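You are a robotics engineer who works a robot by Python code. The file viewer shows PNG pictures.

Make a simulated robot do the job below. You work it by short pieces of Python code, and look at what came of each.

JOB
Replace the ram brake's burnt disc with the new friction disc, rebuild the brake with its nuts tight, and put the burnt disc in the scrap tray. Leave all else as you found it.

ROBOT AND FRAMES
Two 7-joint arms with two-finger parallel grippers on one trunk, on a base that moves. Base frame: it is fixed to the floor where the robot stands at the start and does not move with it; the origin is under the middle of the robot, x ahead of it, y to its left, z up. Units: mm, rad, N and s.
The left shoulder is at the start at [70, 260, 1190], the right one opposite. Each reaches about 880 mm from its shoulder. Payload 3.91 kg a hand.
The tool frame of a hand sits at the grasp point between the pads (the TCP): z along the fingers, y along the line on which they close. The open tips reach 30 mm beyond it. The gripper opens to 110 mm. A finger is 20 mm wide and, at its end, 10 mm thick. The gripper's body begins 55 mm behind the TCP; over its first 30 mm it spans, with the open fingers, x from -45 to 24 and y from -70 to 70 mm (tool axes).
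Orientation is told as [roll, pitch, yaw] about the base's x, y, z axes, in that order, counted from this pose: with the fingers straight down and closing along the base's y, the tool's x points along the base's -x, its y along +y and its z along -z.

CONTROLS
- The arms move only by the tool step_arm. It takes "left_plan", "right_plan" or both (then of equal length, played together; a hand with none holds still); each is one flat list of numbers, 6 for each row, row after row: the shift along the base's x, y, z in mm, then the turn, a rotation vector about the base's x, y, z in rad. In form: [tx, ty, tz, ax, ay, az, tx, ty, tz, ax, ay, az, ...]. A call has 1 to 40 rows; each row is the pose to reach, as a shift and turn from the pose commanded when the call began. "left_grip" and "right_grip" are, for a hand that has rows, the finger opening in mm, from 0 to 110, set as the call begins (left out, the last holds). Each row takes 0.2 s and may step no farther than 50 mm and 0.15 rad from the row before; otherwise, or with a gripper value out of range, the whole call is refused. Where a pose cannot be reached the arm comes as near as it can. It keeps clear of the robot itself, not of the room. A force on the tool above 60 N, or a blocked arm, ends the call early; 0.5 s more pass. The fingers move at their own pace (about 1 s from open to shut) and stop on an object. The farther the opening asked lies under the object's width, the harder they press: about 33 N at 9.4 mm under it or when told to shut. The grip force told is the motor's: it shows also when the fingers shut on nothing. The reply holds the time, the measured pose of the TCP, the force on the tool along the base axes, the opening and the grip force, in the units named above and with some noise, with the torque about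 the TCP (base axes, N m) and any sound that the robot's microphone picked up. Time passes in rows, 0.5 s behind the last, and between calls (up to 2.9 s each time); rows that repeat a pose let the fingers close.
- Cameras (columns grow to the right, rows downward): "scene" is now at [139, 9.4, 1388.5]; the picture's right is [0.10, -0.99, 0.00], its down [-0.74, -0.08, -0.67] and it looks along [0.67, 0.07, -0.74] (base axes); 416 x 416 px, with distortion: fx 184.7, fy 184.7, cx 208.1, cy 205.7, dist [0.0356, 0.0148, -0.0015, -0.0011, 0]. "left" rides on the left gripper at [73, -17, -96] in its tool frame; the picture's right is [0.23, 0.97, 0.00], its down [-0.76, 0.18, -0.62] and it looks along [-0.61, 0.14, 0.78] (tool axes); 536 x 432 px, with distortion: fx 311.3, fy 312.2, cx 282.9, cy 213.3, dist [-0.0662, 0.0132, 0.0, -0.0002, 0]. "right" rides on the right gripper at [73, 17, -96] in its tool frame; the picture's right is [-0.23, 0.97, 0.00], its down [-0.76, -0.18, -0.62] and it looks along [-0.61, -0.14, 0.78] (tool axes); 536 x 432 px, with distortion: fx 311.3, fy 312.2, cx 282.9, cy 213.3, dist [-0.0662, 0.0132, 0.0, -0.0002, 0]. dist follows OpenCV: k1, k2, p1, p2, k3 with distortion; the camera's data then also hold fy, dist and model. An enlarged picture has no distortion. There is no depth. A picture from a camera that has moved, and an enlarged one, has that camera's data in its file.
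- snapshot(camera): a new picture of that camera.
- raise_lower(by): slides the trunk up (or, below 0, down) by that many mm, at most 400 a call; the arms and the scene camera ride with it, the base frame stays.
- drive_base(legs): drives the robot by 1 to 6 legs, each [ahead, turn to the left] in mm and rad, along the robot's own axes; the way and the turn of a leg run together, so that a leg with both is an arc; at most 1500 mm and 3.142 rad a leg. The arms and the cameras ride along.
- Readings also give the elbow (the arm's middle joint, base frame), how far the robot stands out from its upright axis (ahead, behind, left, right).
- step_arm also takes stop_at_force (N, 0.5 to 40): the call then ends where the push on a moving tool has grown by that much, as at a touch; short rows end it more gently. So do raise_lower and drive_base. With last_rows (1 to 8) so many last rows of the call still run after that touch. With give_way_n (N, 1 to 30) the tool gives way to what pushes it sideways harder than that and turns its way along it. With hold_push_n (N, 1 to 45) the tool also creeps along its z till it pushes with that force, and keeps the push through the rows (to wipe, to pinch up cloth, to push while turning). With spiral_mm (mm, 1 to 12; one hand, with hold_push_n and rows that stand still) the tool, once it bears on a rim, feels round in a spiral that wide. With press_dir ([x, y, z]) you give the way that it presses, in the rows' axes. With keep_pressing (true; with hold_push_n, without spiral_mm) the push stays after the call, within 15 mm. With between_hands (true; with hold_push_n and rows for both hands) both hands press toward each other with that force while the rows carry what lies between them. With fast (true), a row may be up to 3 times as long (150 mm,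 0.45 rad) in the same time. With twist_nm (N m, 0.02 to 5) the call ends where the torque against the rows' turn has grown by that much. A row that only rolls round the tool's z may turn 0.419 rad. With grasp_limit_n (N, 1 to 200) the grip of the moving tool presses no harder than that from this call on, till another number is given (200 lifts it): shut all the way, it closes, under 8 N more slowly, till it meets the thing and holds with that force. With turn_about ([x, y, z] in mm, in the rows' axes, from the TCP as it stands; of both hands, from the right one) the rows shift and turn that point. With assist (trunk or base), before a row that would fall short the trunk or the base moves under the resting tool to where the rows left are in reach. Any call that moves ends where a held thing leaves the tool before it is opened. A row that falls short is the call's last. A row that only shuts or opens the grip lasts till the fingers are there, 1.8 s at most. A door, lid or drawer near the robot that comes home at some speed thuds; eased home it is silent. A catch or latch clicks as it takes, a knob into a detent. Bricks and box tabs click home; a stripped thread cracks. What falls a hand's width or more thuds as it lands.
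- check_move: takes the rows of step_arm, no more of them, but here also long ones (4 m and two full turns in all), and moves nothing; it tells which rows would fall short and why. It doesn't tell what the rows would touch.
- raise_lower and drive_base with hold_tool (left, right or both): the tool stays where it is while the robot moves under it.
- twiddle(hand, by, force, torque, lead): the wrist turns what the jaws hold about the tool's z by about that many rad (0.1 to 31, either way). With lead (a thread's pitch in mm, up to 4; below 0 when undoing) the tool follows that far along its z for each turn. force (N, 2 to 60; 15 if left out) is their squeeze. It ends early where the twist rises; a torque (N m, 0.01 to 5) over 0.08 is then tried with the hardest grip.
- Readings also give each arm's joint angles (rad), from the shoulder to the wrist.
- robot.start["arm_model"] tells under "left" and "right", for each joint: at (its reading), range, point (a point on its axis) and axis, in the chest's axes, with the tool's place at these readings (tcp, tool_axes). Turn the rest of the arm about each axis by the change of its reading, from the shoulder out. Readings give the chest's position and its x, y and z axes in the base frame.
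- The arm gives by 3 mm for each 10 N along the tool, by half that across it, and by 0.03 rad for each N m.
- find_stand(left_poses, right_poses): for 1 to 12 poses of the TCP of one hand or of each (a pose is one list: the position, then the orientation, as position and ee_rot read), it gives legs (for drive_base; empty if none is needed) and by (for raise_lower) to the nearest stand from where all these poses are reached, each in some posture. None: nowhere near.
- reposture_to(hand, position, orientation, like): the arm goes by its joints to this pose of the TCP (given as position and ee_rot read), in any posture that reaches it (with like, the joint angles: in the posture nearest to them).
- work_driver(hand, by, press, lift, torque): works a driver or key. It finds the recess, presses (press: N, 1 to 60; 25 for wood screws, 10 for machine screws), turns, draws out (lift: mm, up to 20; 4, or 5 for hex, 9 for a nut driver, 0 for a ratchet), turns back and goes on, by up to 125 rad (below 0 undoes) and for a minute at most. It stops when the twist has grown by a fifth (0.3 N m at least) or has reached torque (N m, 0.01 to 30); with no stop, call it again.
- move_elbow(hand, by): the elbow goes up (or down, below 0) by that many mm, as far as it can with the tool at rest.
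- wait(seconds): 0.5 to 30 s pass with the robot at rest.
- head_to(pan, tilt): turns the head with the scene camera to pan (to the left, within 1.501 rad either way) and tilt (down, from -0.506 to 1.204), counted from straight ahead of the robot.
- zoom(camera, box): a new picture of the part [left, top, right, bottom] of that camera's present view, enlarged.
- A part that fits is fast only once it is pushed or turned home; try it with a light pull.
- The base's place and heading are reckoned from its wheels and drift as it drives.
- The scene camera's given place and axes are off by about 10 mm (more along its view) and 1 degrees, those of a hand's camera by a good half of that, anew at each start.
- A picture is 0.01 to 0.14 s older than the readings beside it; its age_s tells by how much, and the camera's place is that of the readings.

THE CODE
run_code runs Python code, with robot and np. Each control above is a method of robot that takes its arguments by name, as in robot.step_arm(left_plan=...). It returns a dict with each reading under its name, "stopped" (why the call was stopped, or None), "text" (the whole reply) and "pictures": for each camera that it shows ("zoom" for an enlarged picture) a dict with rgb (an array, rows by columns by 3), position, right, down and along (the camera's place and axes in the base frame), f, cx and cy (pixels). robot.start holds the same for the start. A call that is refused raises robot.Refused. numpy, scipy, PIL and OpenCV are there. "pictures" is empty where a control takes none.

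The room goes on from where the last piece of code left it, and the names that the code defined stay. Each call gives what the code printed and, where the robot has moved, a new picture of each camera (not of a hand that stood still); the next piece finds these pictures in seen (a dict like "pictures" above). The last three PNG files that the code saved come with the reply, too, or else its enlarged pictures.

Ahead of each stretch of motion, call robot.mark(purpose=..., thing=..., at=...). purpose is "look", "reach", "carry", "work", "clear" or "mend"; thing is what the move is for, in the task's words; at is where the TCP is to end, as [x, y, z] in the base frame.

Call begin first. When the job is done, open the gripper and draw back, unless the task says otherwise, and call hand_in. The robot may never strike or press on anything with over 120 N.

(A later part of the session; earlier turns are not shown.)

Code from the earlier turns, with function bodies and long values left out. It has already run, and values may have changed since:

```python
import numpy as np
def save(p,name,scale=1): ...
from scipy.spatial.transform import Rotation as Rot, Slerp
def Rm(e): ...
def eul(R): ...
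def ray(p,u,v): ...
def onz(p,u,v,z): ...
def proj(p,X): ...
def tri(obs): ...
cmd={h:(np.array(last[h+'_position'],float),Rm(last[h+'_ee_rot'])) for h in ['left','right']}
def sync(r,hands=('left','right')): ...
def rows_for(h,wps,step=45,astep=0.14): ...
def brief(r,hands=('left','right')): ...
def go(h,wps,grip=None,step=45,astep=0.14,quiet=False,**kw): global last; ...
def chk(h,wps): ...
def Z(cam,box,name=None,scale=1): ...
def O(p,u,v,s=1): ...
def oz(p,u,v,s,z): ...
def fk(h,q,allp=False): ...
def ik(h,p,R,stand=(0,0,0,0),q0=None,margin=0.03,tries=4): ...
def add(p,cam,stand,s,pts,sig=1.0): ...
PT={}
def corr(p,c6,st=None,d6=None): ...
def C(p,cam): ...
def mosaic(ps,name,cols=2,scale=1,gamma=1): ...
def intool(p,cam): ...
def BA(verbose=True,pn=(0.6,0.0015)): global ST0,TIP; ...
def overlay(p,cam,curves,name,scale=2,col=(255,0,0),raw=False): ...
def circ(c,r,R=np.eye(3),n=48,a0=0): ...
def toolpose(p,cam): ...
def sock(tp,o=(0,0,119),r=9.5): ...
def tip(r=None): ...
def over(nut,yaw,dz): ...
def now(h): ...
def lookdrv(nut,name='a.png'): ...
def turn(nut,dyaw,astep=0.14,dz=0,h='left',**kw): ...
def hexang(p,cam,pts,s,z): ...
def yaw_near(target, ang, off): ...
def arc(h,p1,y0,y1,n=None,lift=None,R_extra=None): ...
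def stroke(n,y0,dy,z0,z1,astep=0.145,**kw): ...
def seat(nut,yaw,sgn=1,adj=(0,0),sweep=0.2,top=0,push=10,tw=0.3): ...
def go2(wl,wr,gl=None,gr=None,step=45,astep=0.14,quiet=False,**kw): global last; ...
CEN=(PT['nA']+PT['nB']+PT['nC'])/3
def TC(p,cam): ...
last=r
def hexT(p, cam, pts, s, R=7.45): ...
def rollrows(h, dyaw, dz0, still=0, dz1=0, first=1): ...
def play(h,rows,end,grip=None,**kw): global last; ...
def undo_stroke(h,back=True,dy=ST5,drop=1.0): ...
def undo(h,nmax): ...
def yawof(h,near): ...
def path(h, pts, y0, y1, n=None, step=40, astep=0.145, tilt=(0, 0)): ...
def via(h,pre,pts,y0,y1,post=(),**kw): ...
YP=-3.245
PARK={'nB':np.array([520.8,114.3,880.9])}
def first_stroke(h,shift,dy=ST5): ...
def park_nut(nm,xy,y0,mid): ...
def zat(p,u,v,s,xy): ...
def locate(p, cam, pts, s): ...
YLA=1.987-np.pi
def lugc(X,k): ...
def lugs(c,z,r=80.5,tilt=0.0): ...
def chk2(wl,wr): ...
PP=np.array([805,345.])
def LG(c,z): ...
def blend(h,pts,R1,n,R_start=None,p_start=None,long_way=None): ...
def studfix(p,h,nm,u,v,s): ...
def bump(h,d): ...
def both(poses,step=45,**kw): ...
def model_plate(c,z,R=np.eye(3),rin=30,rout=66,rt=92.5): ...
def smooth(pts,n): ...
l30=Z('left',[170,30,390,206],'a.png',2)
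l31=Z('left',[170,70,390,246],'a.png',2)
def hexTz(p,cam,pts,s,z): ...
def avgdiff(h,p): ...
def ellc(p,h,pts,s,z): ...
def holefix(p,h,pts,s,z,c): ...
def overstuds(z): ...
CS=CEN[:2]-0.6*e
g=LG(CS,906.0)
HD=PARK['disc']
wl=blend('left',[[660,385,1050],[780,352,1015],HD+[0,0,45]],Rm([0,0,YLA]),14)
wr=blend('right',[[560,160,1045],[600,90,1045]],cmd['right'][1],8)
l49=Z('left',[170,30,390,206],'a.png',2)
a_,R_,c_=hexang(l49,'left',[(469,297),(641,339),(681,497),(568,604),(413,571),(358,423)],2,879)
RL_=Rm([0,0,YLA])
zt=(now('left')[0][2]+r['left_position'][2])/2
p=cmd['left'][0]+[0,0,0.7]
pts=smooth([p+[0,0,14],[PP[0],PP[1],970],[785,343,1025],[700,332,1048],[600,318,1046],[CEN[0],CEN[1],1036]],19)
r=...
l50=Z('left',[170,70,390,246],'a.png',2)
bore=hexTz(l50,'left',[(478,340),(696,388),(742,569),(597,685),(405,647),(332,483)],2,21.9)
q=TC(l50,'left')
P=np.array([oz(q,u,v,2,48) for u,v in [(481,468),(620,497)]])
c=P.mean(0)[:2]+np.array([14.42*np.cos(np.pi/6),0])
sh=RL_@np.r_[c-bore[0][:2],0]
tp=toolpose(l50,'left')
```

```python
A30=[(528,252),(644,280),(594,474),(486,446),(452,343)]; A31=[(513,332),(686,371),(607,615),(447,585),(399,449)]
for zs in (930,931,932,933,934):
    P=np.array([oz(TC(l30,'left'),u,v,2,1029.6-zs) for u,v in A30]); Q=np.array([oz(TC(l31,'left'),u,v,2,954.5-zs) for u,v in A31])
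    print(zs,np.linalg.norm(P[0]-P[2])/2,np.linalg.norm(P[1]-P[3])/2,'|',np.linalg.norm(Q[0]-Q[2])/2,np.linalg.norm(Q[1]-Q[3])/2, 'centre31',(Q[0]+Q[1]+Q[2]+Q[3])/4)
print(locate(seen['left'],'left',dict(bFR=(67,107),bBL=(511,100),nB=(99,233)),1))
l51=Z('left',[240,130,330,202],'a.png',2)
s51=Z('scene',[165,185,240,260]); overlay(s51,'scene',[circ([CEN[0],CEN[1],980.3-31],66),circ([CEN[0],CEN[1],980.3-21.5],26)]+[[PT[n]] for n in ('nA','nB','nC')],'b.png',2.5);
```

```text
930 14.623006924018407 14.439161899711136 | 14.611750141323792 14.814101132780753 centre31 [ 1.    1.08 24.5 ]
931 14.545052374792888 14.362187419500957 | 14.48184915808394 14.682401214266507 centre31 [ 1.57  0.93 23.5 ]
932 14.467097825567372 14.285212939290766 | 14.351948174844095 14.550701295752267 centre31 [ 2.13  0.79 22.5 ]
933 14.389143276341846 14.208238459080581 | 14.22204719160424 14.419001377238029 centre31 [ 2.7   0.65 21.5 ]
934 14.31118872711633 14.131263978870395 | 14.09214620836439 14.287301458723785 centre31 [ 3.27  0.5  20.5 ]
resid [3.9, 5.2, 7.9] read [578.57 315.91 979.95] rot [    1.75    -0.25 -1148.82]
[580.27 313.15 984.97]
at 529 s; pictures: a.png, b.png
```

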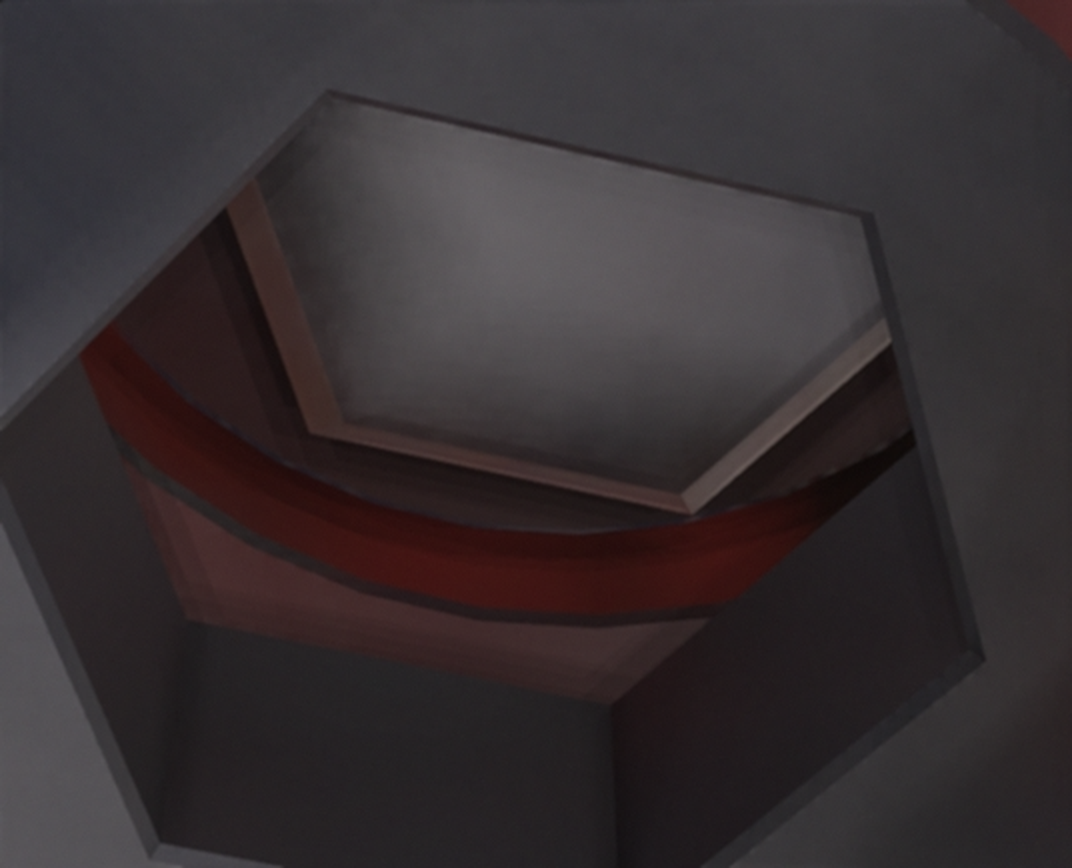

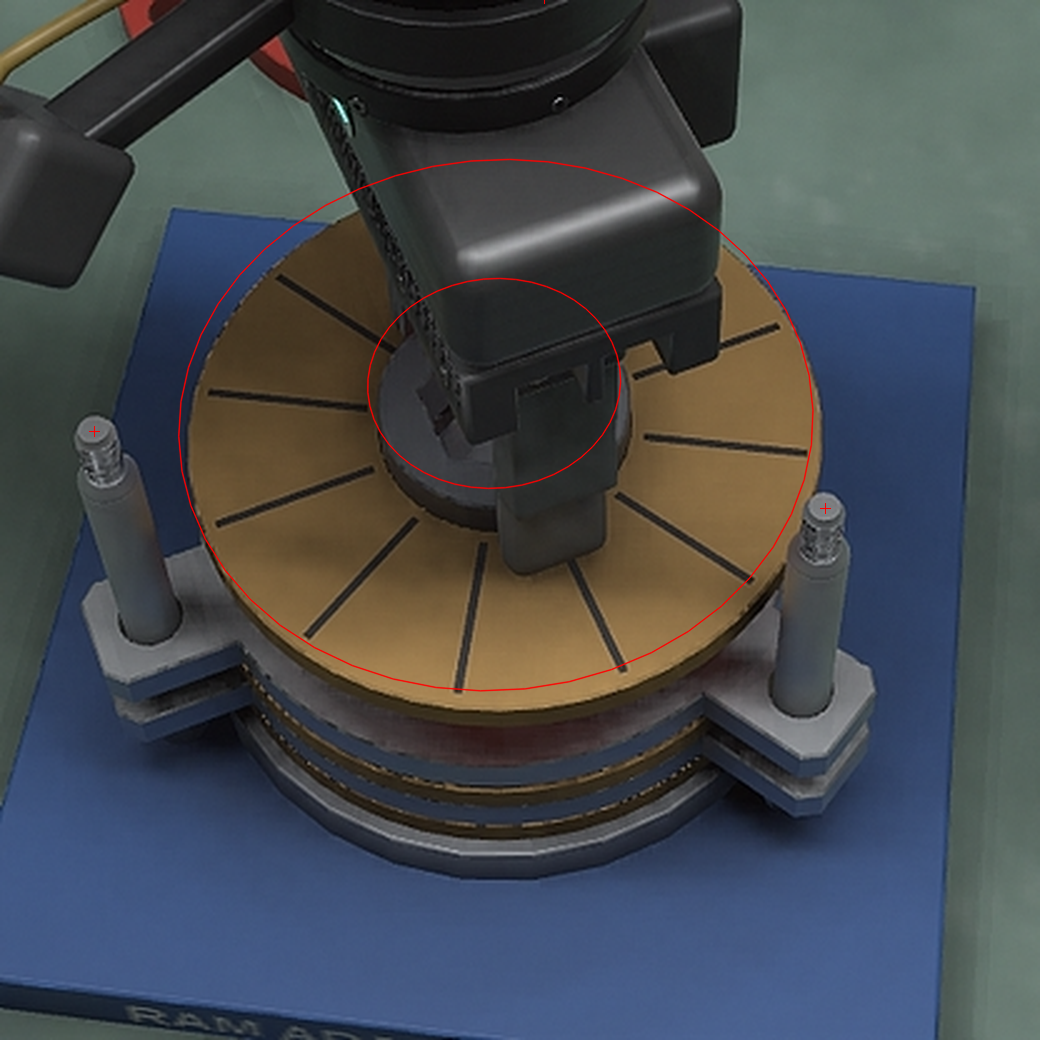

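```python
p=cmd['left'][0]+[3.1,2.1,0]
r=go('left',[([p[0],p[1],975],None,3),([p[0],p[1],963],None,2.7),([p[0],p[1],949],None,3)],stop_at_force=6)
l52=Z('left',[170,70,390,246],'a.png',2); print(toolpose(l52,'left')[0])
```

```text
t=531.8 stopped=stopped in row 12 (left hand): the force on the tool changed by as much as was asked; the commanded pose now lies on the row's line, as far along as the tool got
 left pos [582.5, 317.2, 954.4] rot [0.002, -0.001, -1.151] F [-0.7, -0.4, -4.9] T [0.03, 0.01, -0.01] w 51.9 ff 33.0 
  left joints allow a turn about the tool's z of: [5.411, -0.698] | stopped in row 12 (left hand): the force on the tool changed by as much as was asked; the commanded pose now lies on the row's line, as far along as the tool got
[581.54 317.44 954.42]
at 532 s; pictures: scene, left, a.png
```

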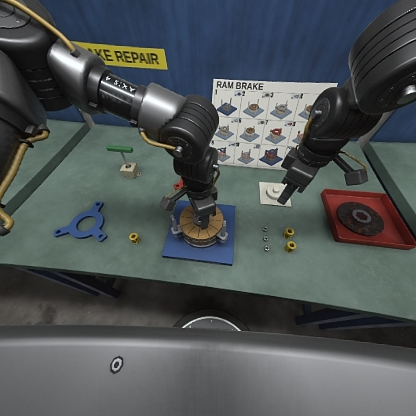

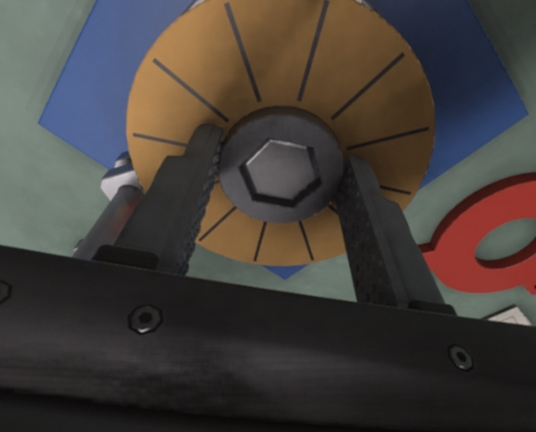

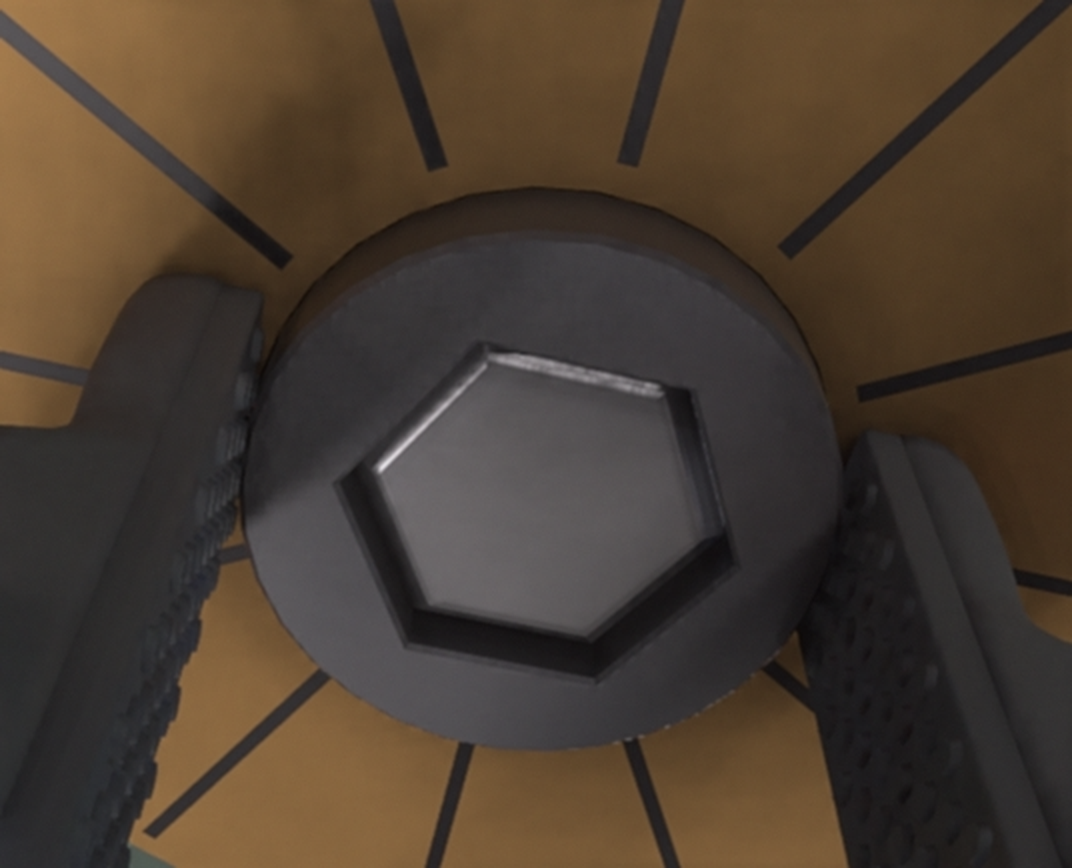

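```python
cmd['left']=(np.array([582.0,317.3,954.4]),Rm([0.002,-0.001,-1.152]))
p=cmd['left'][0]-[0,0,0.8]
robot.mark(purpose='clear',thing='top friction disc',at=(p+[0,0,80]).tolist())
r=go('left',[(p,None),(p,None),(p,None),(p+[0,0,80],None,27)],grip=64)
g=LG(PP,882)
robot.mark(purpose='reach',thing='red pressure plate, by its two front lugs',at=LG(PP,851.5)['right'][0].tolist())
wl=blend('left',[[670,385,1048],[760,418,1010],g['left'][0]],g['left'][1],15)
wr=blend('right',[[690,190,1045],[750,268,1005],g['right'][0]],g['right'][1],15)
r=go2(wl,wr,gl=42,gr=42)
r53=Z('right',[170,70,370,230],'b.png',1.5); l53=Z('left',[170,70,370,230],'a.png',1.5)
```

```text
t=533.7 stopped=None
 left pos [581.8, 318.0, 1033.5] rot [0.002, -0.001, -1.151] F [0.3, -0.1, 0.5] T [0.0, 0.02, 0.0] w 63.6 ff 0.0 
  left joints allow a turn about the tool's z of: [5.411, -0.524]
t=537.3 stopped=None
 left pos [770.9, 419.1, 912.0] rot [0.001, -0.079, -1.152] F [-0.1, -0.3, -0.7] T [0.01, -0.01, 0.01] w 41.7 ff 0.1
 right pos [758.9, 280.7, 912.0] rot [0.003, -0.078, 0.949] F [0.1, 0.6, 0.0] T [0.03, -0.01, 0.0] w 41.7 ff 0.0 
  left joints allow a turn about the tool's z of: [4.712, -1.571] | right joints allow a turn about the tool's z of: [1.222, -5.236]
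at 537 s; pictures: scene, right, left, b.png, a.png
```

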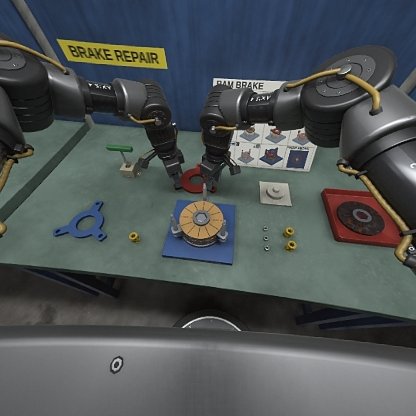

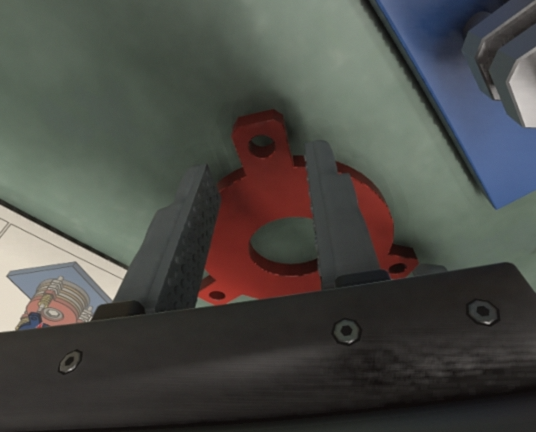

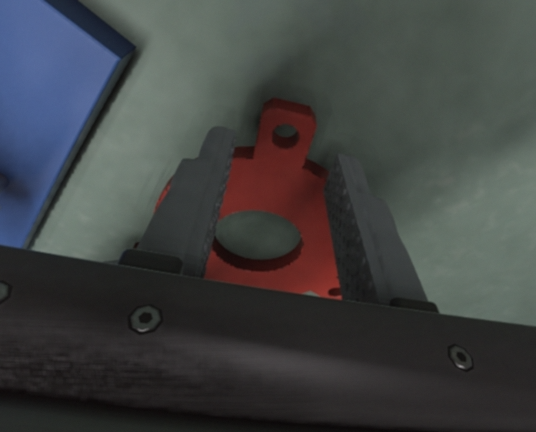

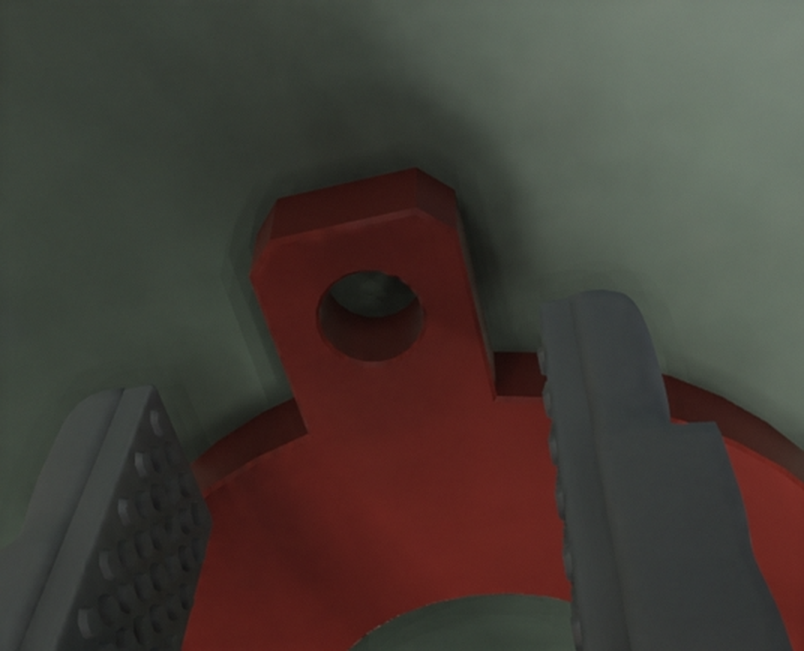

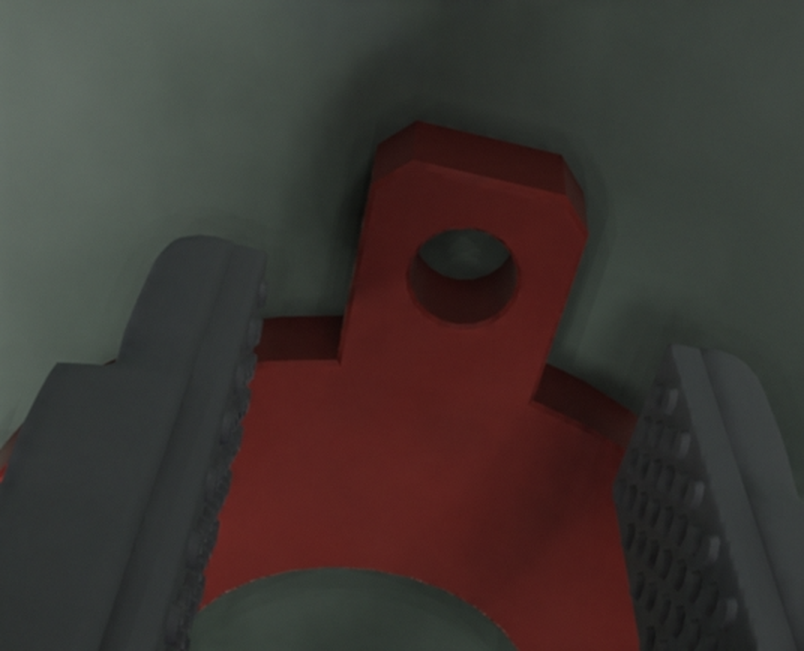

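```python
dr=holefix(r53,'right',[(317,318),(426,314),(373,269),(371,363)],1.5,862,PP)
dl=holefix(l53,'left',[(406,276),(521,278),(466,228),(462,325)],1.5,862,PP)
bump('left',0.8*dl); bump('right',0.8*dr)
r=both([(LG(PP,860),11)])
r=both([(LG(PP,851.7),4.2),LG(PP,851.7)],stop_at_force=4)
if not r['stopped']:
    r=both([LG(PP,851.7)],gl=0,gr=0,grasp_limit_n=200)
    robot.mark(purpose='carry',thing='red pressure plate onto the studs',at=LG(CEN,925)['right'][0].tolist())
    r=both([(LG(PP,866),4)],stop_at_force=14)
    if not r['stopped']:
        pts=smooth([[PP[0],PP[1],866],[PP[0],PP[1],945],[785,343,1000],[700,332,1014],[600,318,1010],[CEN[0],CEN[1],1002]],23)
        r=both([(LG(p,p[2]),49) for p in pts]+[LG(CEN,1002)])
def overstuds(z):
    l=Z('left',[220,90,340,200]); r_=Z('right',[200,100,320,210]); s=Z('scene',[186,165,222,201])
    a=overlay(l,'left',[[PT['nA']]],None,1.3); b=overlay(r_,'right',[[PT['nB']]],None,1.3); c=overlay(s,'scene',model_plate(CEN,z)+[[PT['nC']]],None,1.35,col=(255,255,0))
    mosaic([a,b],'a.png',cols=2,gamma=0.75); mosaic([c],'b.png',cols=1); return l,r_,s
l54,r54,s54=overstuds(1009.5)
```

```text
right hole [759.67 280.89] r 6.67 nom [757.98 280.27] d [1.35 0.5  0.  ] z read -1.4225277554404556
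left hole [772.07 418.62] r 6.71 nom [772.66 418.17] d [-0.62 -0.44  0.  ] z read -0.2083856593252449
t=538.3 stopped=None
 left pos [774.0, 420.7, 889.5] rot [0.0, -0.079, -1.154] F [-0.4, -0.5, -0.1] T [0.02, -0.02, 0.03] w 41.7 ff 0.0
 right pos [757.3, 277.9, 890.1] rot [0.003, -0.078, 0.949] F [0.2, 0.2, -0.5] T [0.01, -0.03, -0.01] w 41.7 ff 0.0 
  left joints allow a turn about the tool's z of: [4.712, -1.571] | right joints allow a turn about the tool's z of: [1.396, -5.236]
t=539.5 stopped=None
 left pos [772.6, 419.4, 882.1] rot [0.0, -0.079, -1.154] F [-0.7, -0.7, -0.3] T [0.0, 0.0, 0.02] w 41.7 ff 0.1
 right pos [756.7, 276.3, 881.6] rot [-0.001, -0.078, 0.947] F [-0.2, 0.0, -0.7] T [-0.01, -0.02, 0.02] w 41.7 ff 0.1 
  left joints allow a turn about the tool's z of: [4.712, -1.571] | right joints allow a turn about the tool's z of: [1.396, -5.236]
t=540.2 stopped=None
 left pos [772.6, 419.4, 881.8] rot [0.001, -0.081, -1.151] F [-1.6, -1.2, -0.3] T [0.0, -0.03, 0.12] w 25.8 ff 32.9
 right pos [756.5, 276.7, 881.5] rot [-0.001, -0.08, 0.947] F [0.8, 2.7, -0.2] T [0.0, -0.23, -0.07] w 25.8 ff 32.9 
  left joints allow a turn about the tool's z of: [4.712, -1.571] | right joints allow a turn about the tool's z of: [1.396, -5.236]
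 mean [-0.62, -0.21, 0.18] [0.65, 0.95, 0.26]
t=541.6 stopped=None
 left pos [773.8, 419.4, 895.5] rot [-0.007, -0.079, -1.146] F [1.6, -1.7, -5.8] T [0.11, 0.22, 0.22] w 25.8 ff 32.8
 right pos [757.3, 278.1, 895.0] rot [0.008, -0.074, 0.949] F [-1.7, 1.5, -6.2] T [-0.13, 0.27, 0.02] w 25.8 ff 33.3 
  left joints allow a turn about the tool's z of: [4.712, -1.571] | right joints allow a turn about the tool's z of: [1.396, -5.236]
t=547.1 stopped=None
 left pos [550.6, 391.0, 1031.8] rot [-0.006, -0.083, -1.143] F [1.9, 1.4, -4.0] T [-0.31, 0.24, 0.3] w 25.8 ff 33.1
 right pos [535.6, 248.2, 1031.1] rot [0.011, -0.078, 0.949] F [-2.7, -0.7, -6.6] T [0.15, 0.23, 0.02] w 25.8 ff 33.1 
  left joints allow a turn about the tool's z of: [5.411, -0.524] | right joints allow a turn about the tool's z of: [0.175, -5.76]
at 547 s; pictures: scene, right, left, a.png, b.png
```

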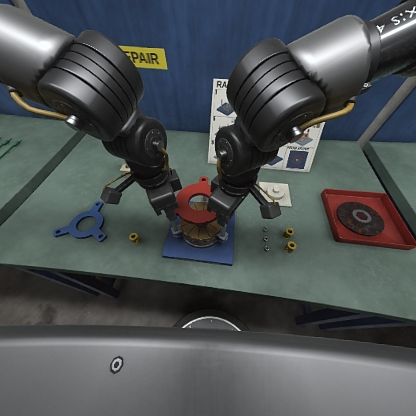

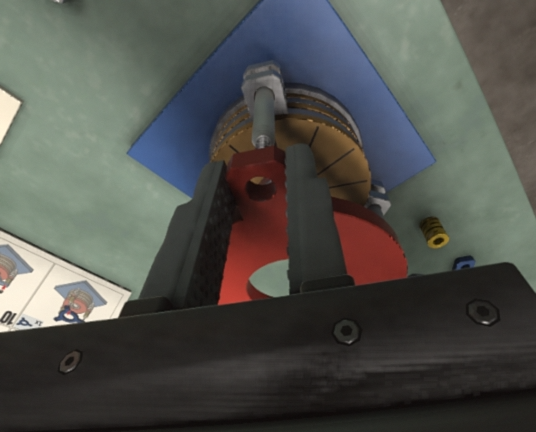

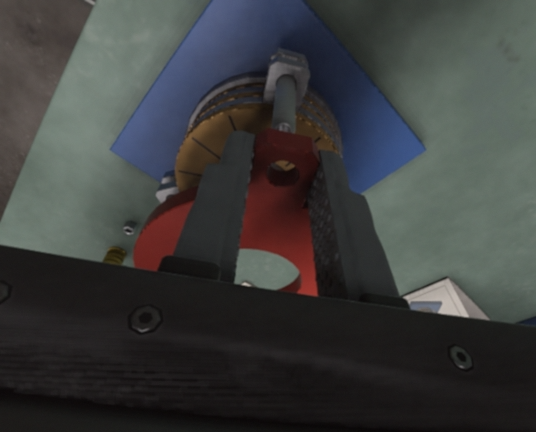

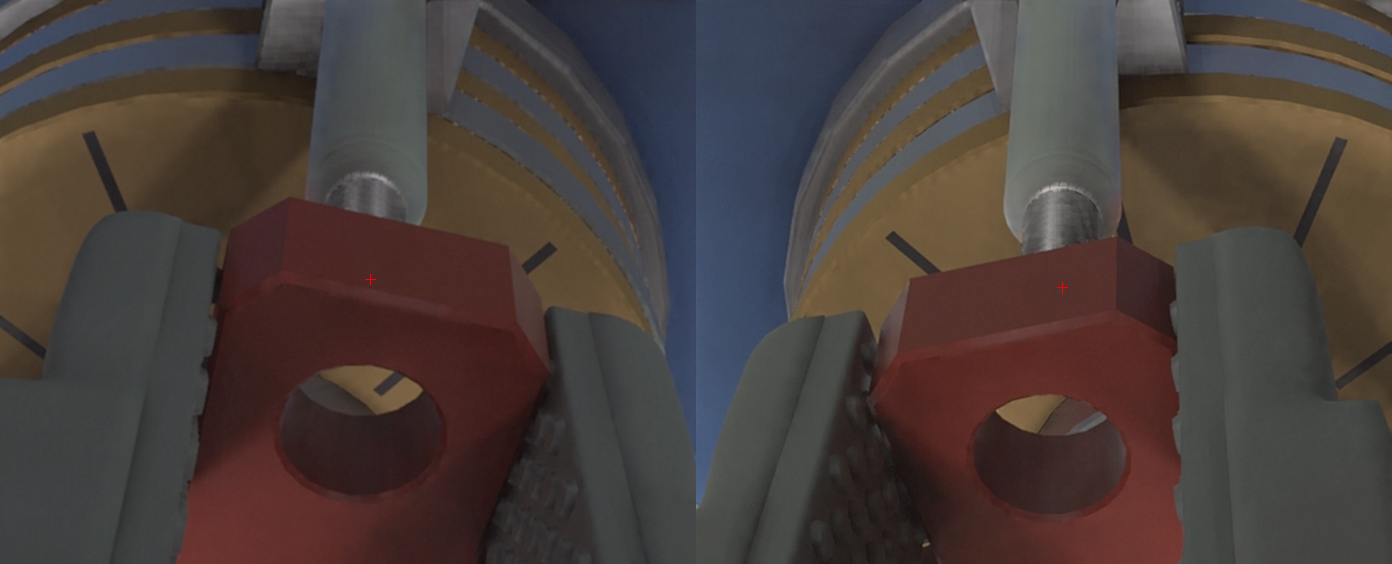

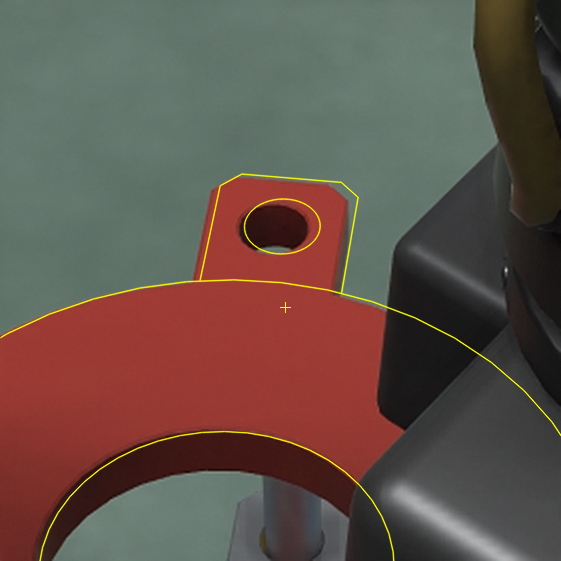

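```python
XA,_=ellc(l54,'left',[(275,433),(447,433),(365,365),(358,502)],1.3,1011.5); XB,_=ellc(r54,'right',[(270,458),(435,458),(355,394),(352,519)],1.3,1011.8)
eA=XA-PT['nA'][:2]; eB=XB-PT['nB'][:2]; eC=np.array([(eA[0]+eB[0])/2,1.6]); print(eA,eB)
def rigid(es):
    A=[];b=[]
    for n,e in es.items():
        d=(PT[n]-CEN)[:2]; A+=[[1,0,-d[1]],[0,1,d[0]]]; b+=list(e)
    return np.linalg.lstsq(np.array(A),np.array(b),rcond=None)[0]
x=rigid(dict(nA=eA,nB=eB,nC=eC)); print(x[:2],x[2]*1000)
def LGr(c,z,th):
    g=LG(c,z); Rz=Rot.from_euler('z',th).as_matrix(); c3=np.r_[c[:2],0]
    return {h:(Rz@(g[h][0]-c3)+c3,Rz@g[h][1]) for h in g}
CS=CEN[:2]-0.7*x[:2]; TH=-0.8*x[2]
r=both([(LGr(CS,995,TH),4),(LGr(CS,968,TH),3.5),(LGr(CS,940,TH),5),(LGr(CS,921,TH),3.2)],stop_at_force=8)
s55=Z('scene',[165,175,240,250],'a.png',2.5)
```

```text
[ 0.  -0.3] [1.45 0.29]
[0.73 0.53] 11.616052538835575
synced left 4.755494593626607
synced right 5.096565673632179
t=552.2 stopped=stopped in row 22 (left hand): the force on the tool changed by as much as was asked; the commanded pose now lies on the row's line, as far along as the tool got
 left pos [549.4, 390.1, 955.6] rot [0.009, -0.081, -1.157] F [-0.4, -0.5, -4.2] T [0.03, 0.17, 0.01] w 25.8 ff 33.1
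 right pos [534.1, 248.1, 955.8] rot [-0.005, -0.081, 0.939] F [-0.2, -0.2, -4.4] T [-0.04, -0.03, 0.05] w 25.8 ff 32.9 
  left joints allow a turn about the tool's z of: [5.411, -0.524] | right joints allow a turn about the tool's z of: [0.175, -5.76] | stopped in row 22 (left hand): the force on the tool changed by as much as was asked; the commanded pose now lies on the row's line, as far along as the tool got
at 552 s; pictures: scene, right, left, a.png
```

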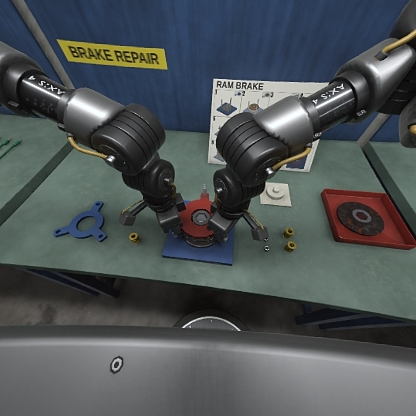

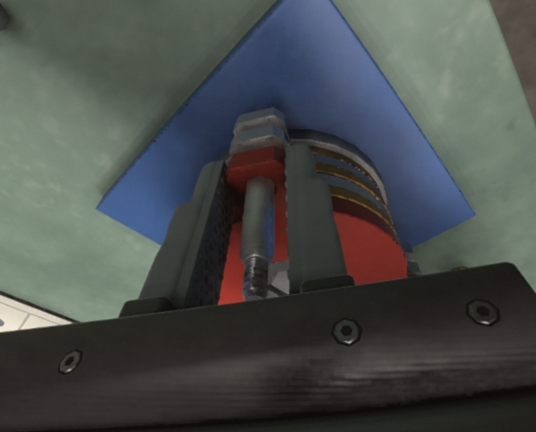

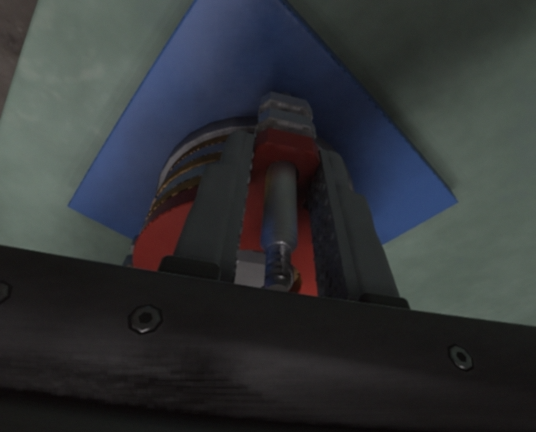

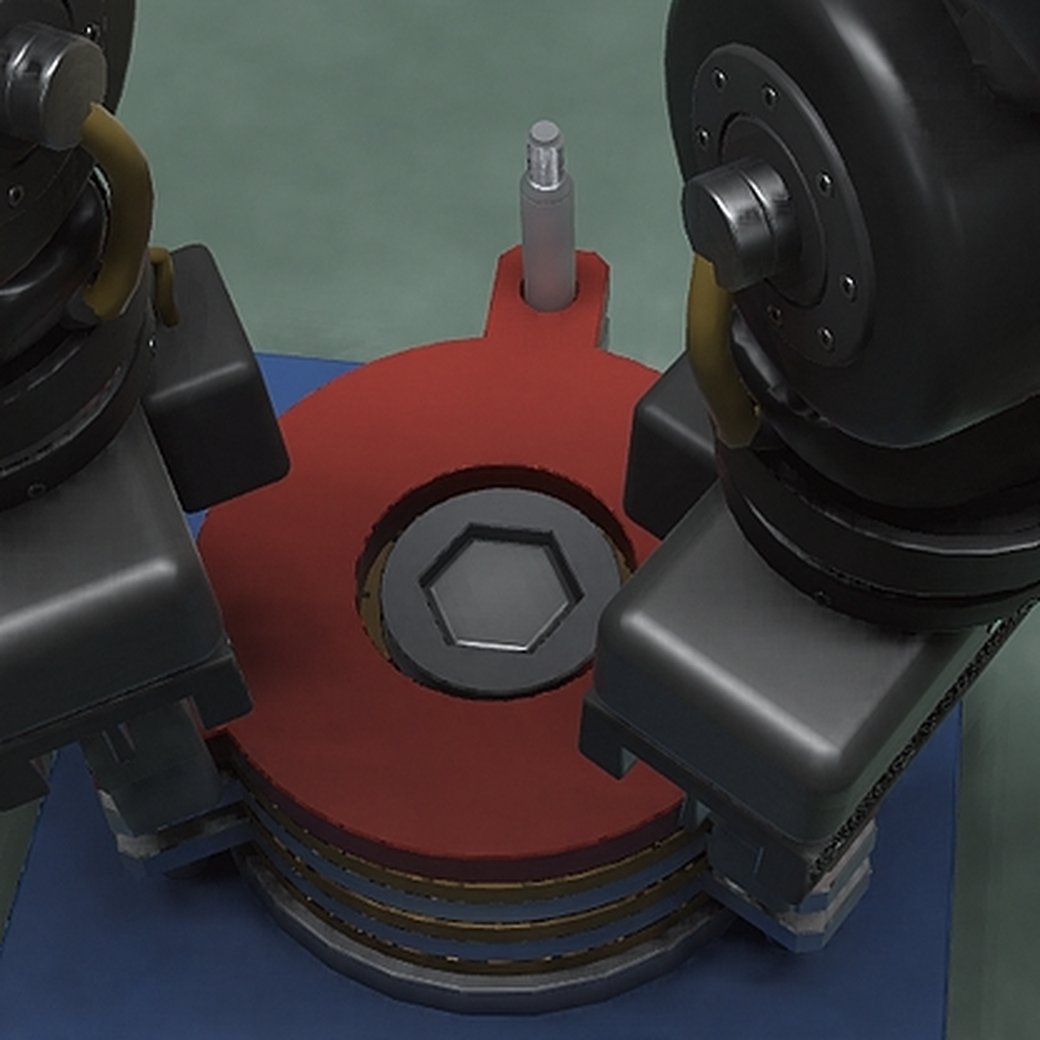

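```python
for h in ('left','right'):
    t_,R_=now(h); cmd[h]=((t_+np.array(last[h+'_position']))/2+[0,0,1.2],Rm(last[h+'_ee_rot'])); print(cmd[h][0])
pl=cmd['left'][0]-[0,0,1.6]; pr=cmd['right'][0]-[0,0,1.6]
robot.mark(purpose='clear',thing='red pressure plate',at=(pr+[0,0,75]).tolist())
r=go2([(pl,None)]*3+[(pl+[0,0,75],None,19)],[(pr,None)]*3+[(pr+[0,0,75],None,19)],gl=40,gr=40)
robot.mark(purpose='reach',thing='springs',at=PARK['sC'].tolist())
wl=blend('left',[[548,470,1030],[546,520,985],PARK['sA']+[0,0,50]],Rm([0,0,YLA]),16)
wr=blend('right',[[545,160,1035],[566,55,990],PARK['sC']+[0,0,50]],Rm([0,0,YP]),16)
r=go2(wl,wr,astep=0.1499)
l56=Z('left',[200,70,360,198],'a.png',1.5); r56=Z('right',[180,70,340,198],'b.png',1.5)
s56=Z('scene',[160,182,240,262],'c.png',2.5)
```

```text
[549.26 390.28 956.58]
[533.99 248.31 956.46]
t=554.3 stopped=None
 left pos [551.3, 391.6, 1028.7] rot [-0.002, -0.079, -1.164] F [0.6, -0.2, 0.6] T [0.01, 0.01, 0.0] w 40.1 ff 0.0
 right pos [533.3, 249.5, 1029.1] rot [-0.003, -0.081, 0.939] F [0.6, -0.3, -0.6] T [-0.01, 0.04, 0.01] w 39.7 ff 0.0 
  left joints allow a turn about the tool's z of: [5.411, -0.524] | right joints allow a turn about the tool's z of: [0.175, -5.76]
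t=558.5 stopped=None
 left pos [547.3, 527.5, 931.7] rot [-0.011, 0.001, -1.165] F [-0.2, -0.1, 0.3] T [0.03, 0.0, 0.0] w 40.1 ff 0.1
 right pos [570.7, 39.4, 935.8] rot [0.003, 0.002, 3.038] F [0.4, -0.7, -0.9] T [-0.01, 0.01, -0.02] w 39.7 ff 0.0 
  left joints allow a turn about the tool's z of: [5.061, -0.873] | right joints allow a turn about the tool's z of: [2.793, -2.967]
at 559 s; pictures: scene, right, left, a.png, b.png, c.png
```

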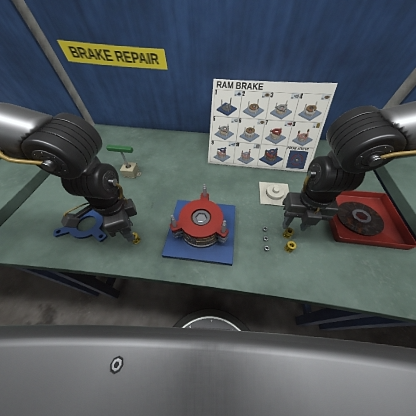

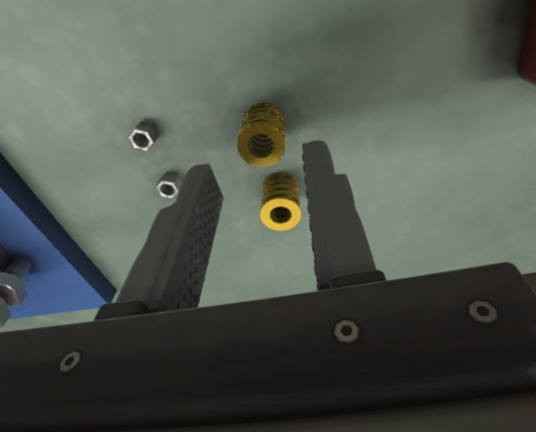

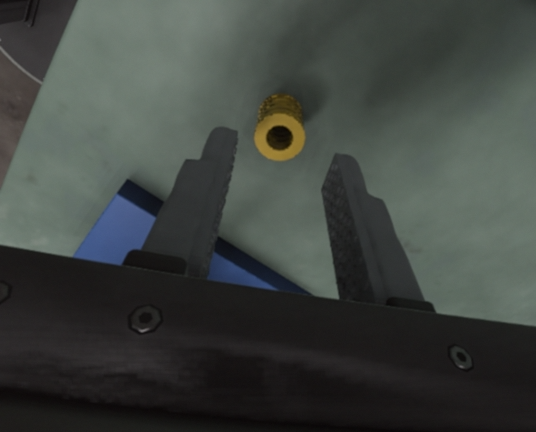

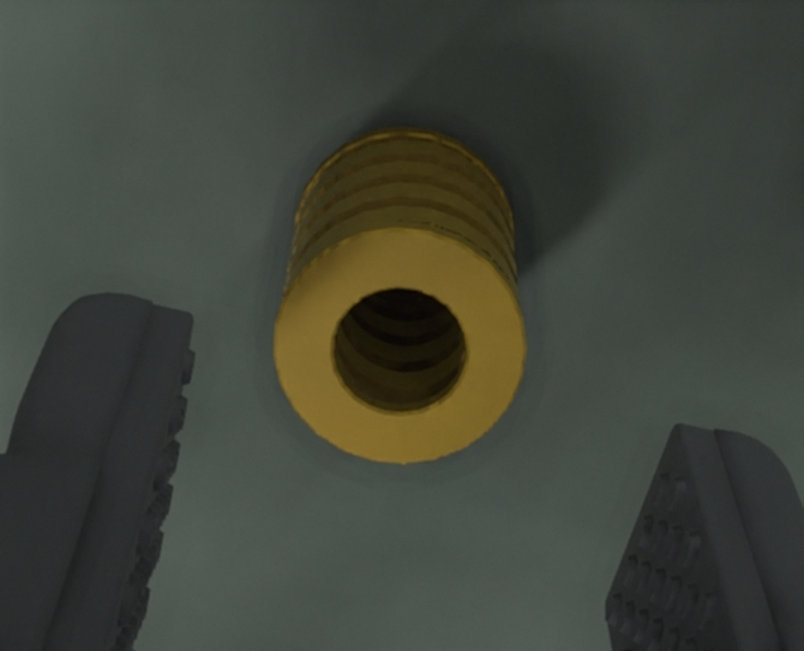

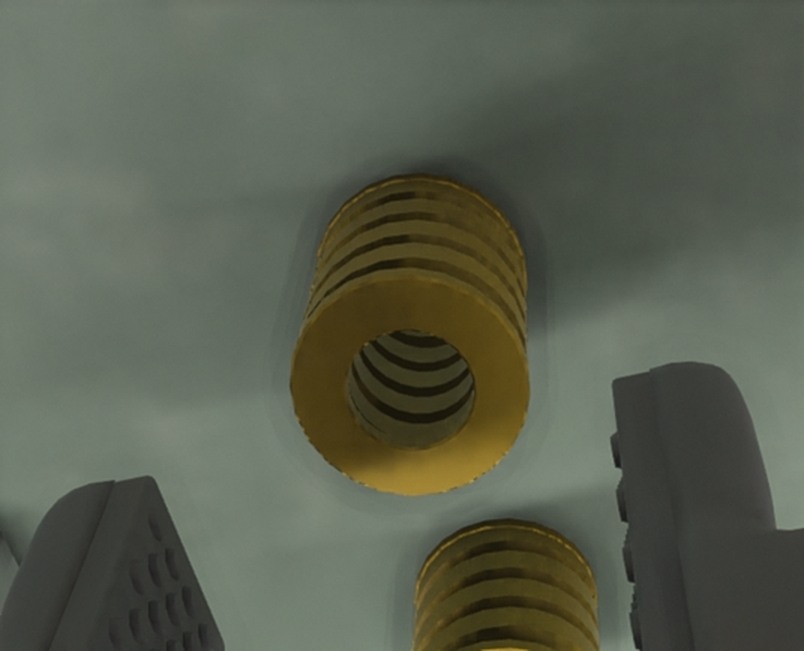

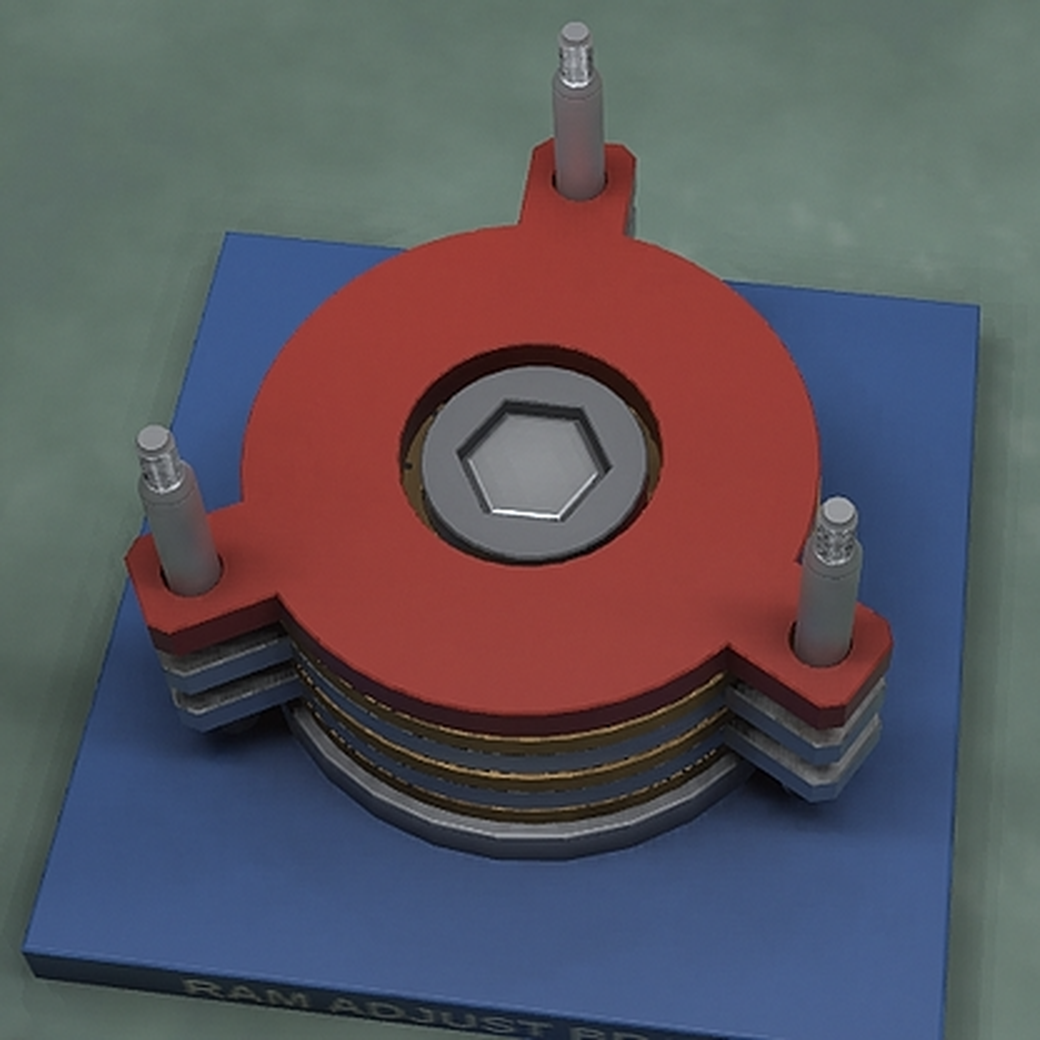

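```python
def resync(h,p=None,rot=True):
    tp=toolpose(p,h) if p is not None else now(h)
    pos=(tp[0]+np.array(last[h+'_position']))/2
    R=Rm((np.array(eul(tp[1]))+np.array(last[h+'_ee_rot']))/2) if abs(abs(last[h+'_ee_rot'][2])-np.pi)>0.02 else tp[1]
    cmd[h]=(0.6*pos+0.4*cmd[h][0],R if rot else cmd[h][1]); return tp
tl=resync('left',l56); tr=resync('right',r56)
XA,ra=ellc(l56,'left',[(274,350),(526,350),(402,227),(400,464)],1.5,878.5); XC,rc=ellc(r56,'right',[(290,386),(530,386),(412,268),(410,495)],1.5,878.5)
print(XA,ra,XC,rc,ellc(l56,'left',[(333,350),(467,350),(401,288),(399,412)],1.5,878.5))
TA=np.r_[XA+cmd['left'][0][:2]-tl[0][:2],885]; TCc=np.r_[XC+cmd['right'][0][:2]-tr[0][:2],885]; print(TA,TCc)
RLs=Rm([0,0,YLA]); RRs=Rm([0,0,YP])
r=go2([(TA+[0,0,25],RLs),(TA,None,12.5),(TA,None)],[(TCc+[0,0,25],RRs),(TCc,None,12.5),(TCc,None)])
r=go2([(TA,None)],[(TCc,None)],gl=0,gr=0,grasp_limit_n=20)
SA=np.r_[PT['nA'][:2],1029]; SC=np.r_[PT['nC'][:2],1029]; SB=np.r_[PT['nB'][:2],1029]
robot.mark(purpose='carry',thing='spring onto the front left stud',at=(SA-[0,0,58]).tolist())
wl=[(TA+[0,0,20],None,20)]+blend('left',[[547,510,990],[549,440,1038],SA+[0,0,5],SA],RLs,13,p_start=TA+[0,0,20])+[(SA,None)]
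wr=[(TCc+[0,0,20],None,20)]+blend('right',[[578,55,980],[610,120,1035]],RRs,12,p_start=TCc+[0,0,20])
r=go2(wl,wr)
l57=Z('left',[200,90,360,234],'a.png',2)
uv=proj(C(seen['scene'],'scene'),PT['nA'])[0]; s57=Z('scene',[uv[0]-20,uv[1]-25,uv[0]+20,uv[1]+15])
def springmodel(c,zb): return [circ(np.r_[c[:2],zb],12.4),circ(np.r_[c[:2],zb+28.5],12.4)]
overlay(s57,'scene',springmodel(PT['nA'],994)+[[PT['nA']]],'b.png',2);
```

```text
[543.87 525.61] 12.457684489928965 [571.15  39.54] 12.568554397031765 (array([543.88, 525.61]), np.float64(6.5788608561032005))
[544.32 525.43 885.  ] [571.42  39.91 885.  ]
t=559.8 stopped=None
 left pos [545.3, 523.3, 883.4] rot [0.003, 0.0, -1.155] F [0.1, 0.6, 0.3] T [-0.01, 0.0, 0.01] w 40.1 ff 0.0
 right pos [571.0, 39.7, 883.9] rot [0.003, 0.002, 3.038] F [-0.1, 0.7, 0.0] T [-0.04, 0.02, 0.02] w 39.7 ff 0.1 
  left joints allow a turn about the tool's z of: [5.061, -0.873] | right joints allow a turn about the tool's z of: [2.967, -2.967]
t=561.0 stopped=None
 left pos [545.2, 523.8, 883.9] rot [0.003, 0.0, -1.155] F [-0.4, -0.8, 0.1] T [0.03, 0.02, 0.03] w 24.0 ff 18.8
 right pos [572.8, 39.3, 883.8] rot [0.003, 0.002, 3.038] F [-1.2, 0.0, 0.1] T [0.04, 0.05, 0.01] w 24.0 ff 18.5 
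  left joints allow a turn about the tool's z of: [5.061, -0.873] | right joints allow a turn about the tool's z of: [2.967, -2.967]
t=564.3 stopped=None
 left pos [549.2, 386.8, 1028.7] rot [0.003, 0.0, -1.155] F [0.6, -0.7, -0.7] T [0.03, -0.02, 0.01] w 24.0 ff 18.7
 right pos [608.6, 120.7, 1034.5] rot [0.003, 0.002, 3.036] F [0.7, -0.4, -0.1] T [-0.02, 0.0, 0.01] w 24.0 ff 18.5 
  left joints allow a turn about the tool's z of: [5.411, -0.524] | right joints allow a turn about the tool's z of: [2.793, -3.142]
at 564 s; pictures: scene, right, left, a.png, b.png
```

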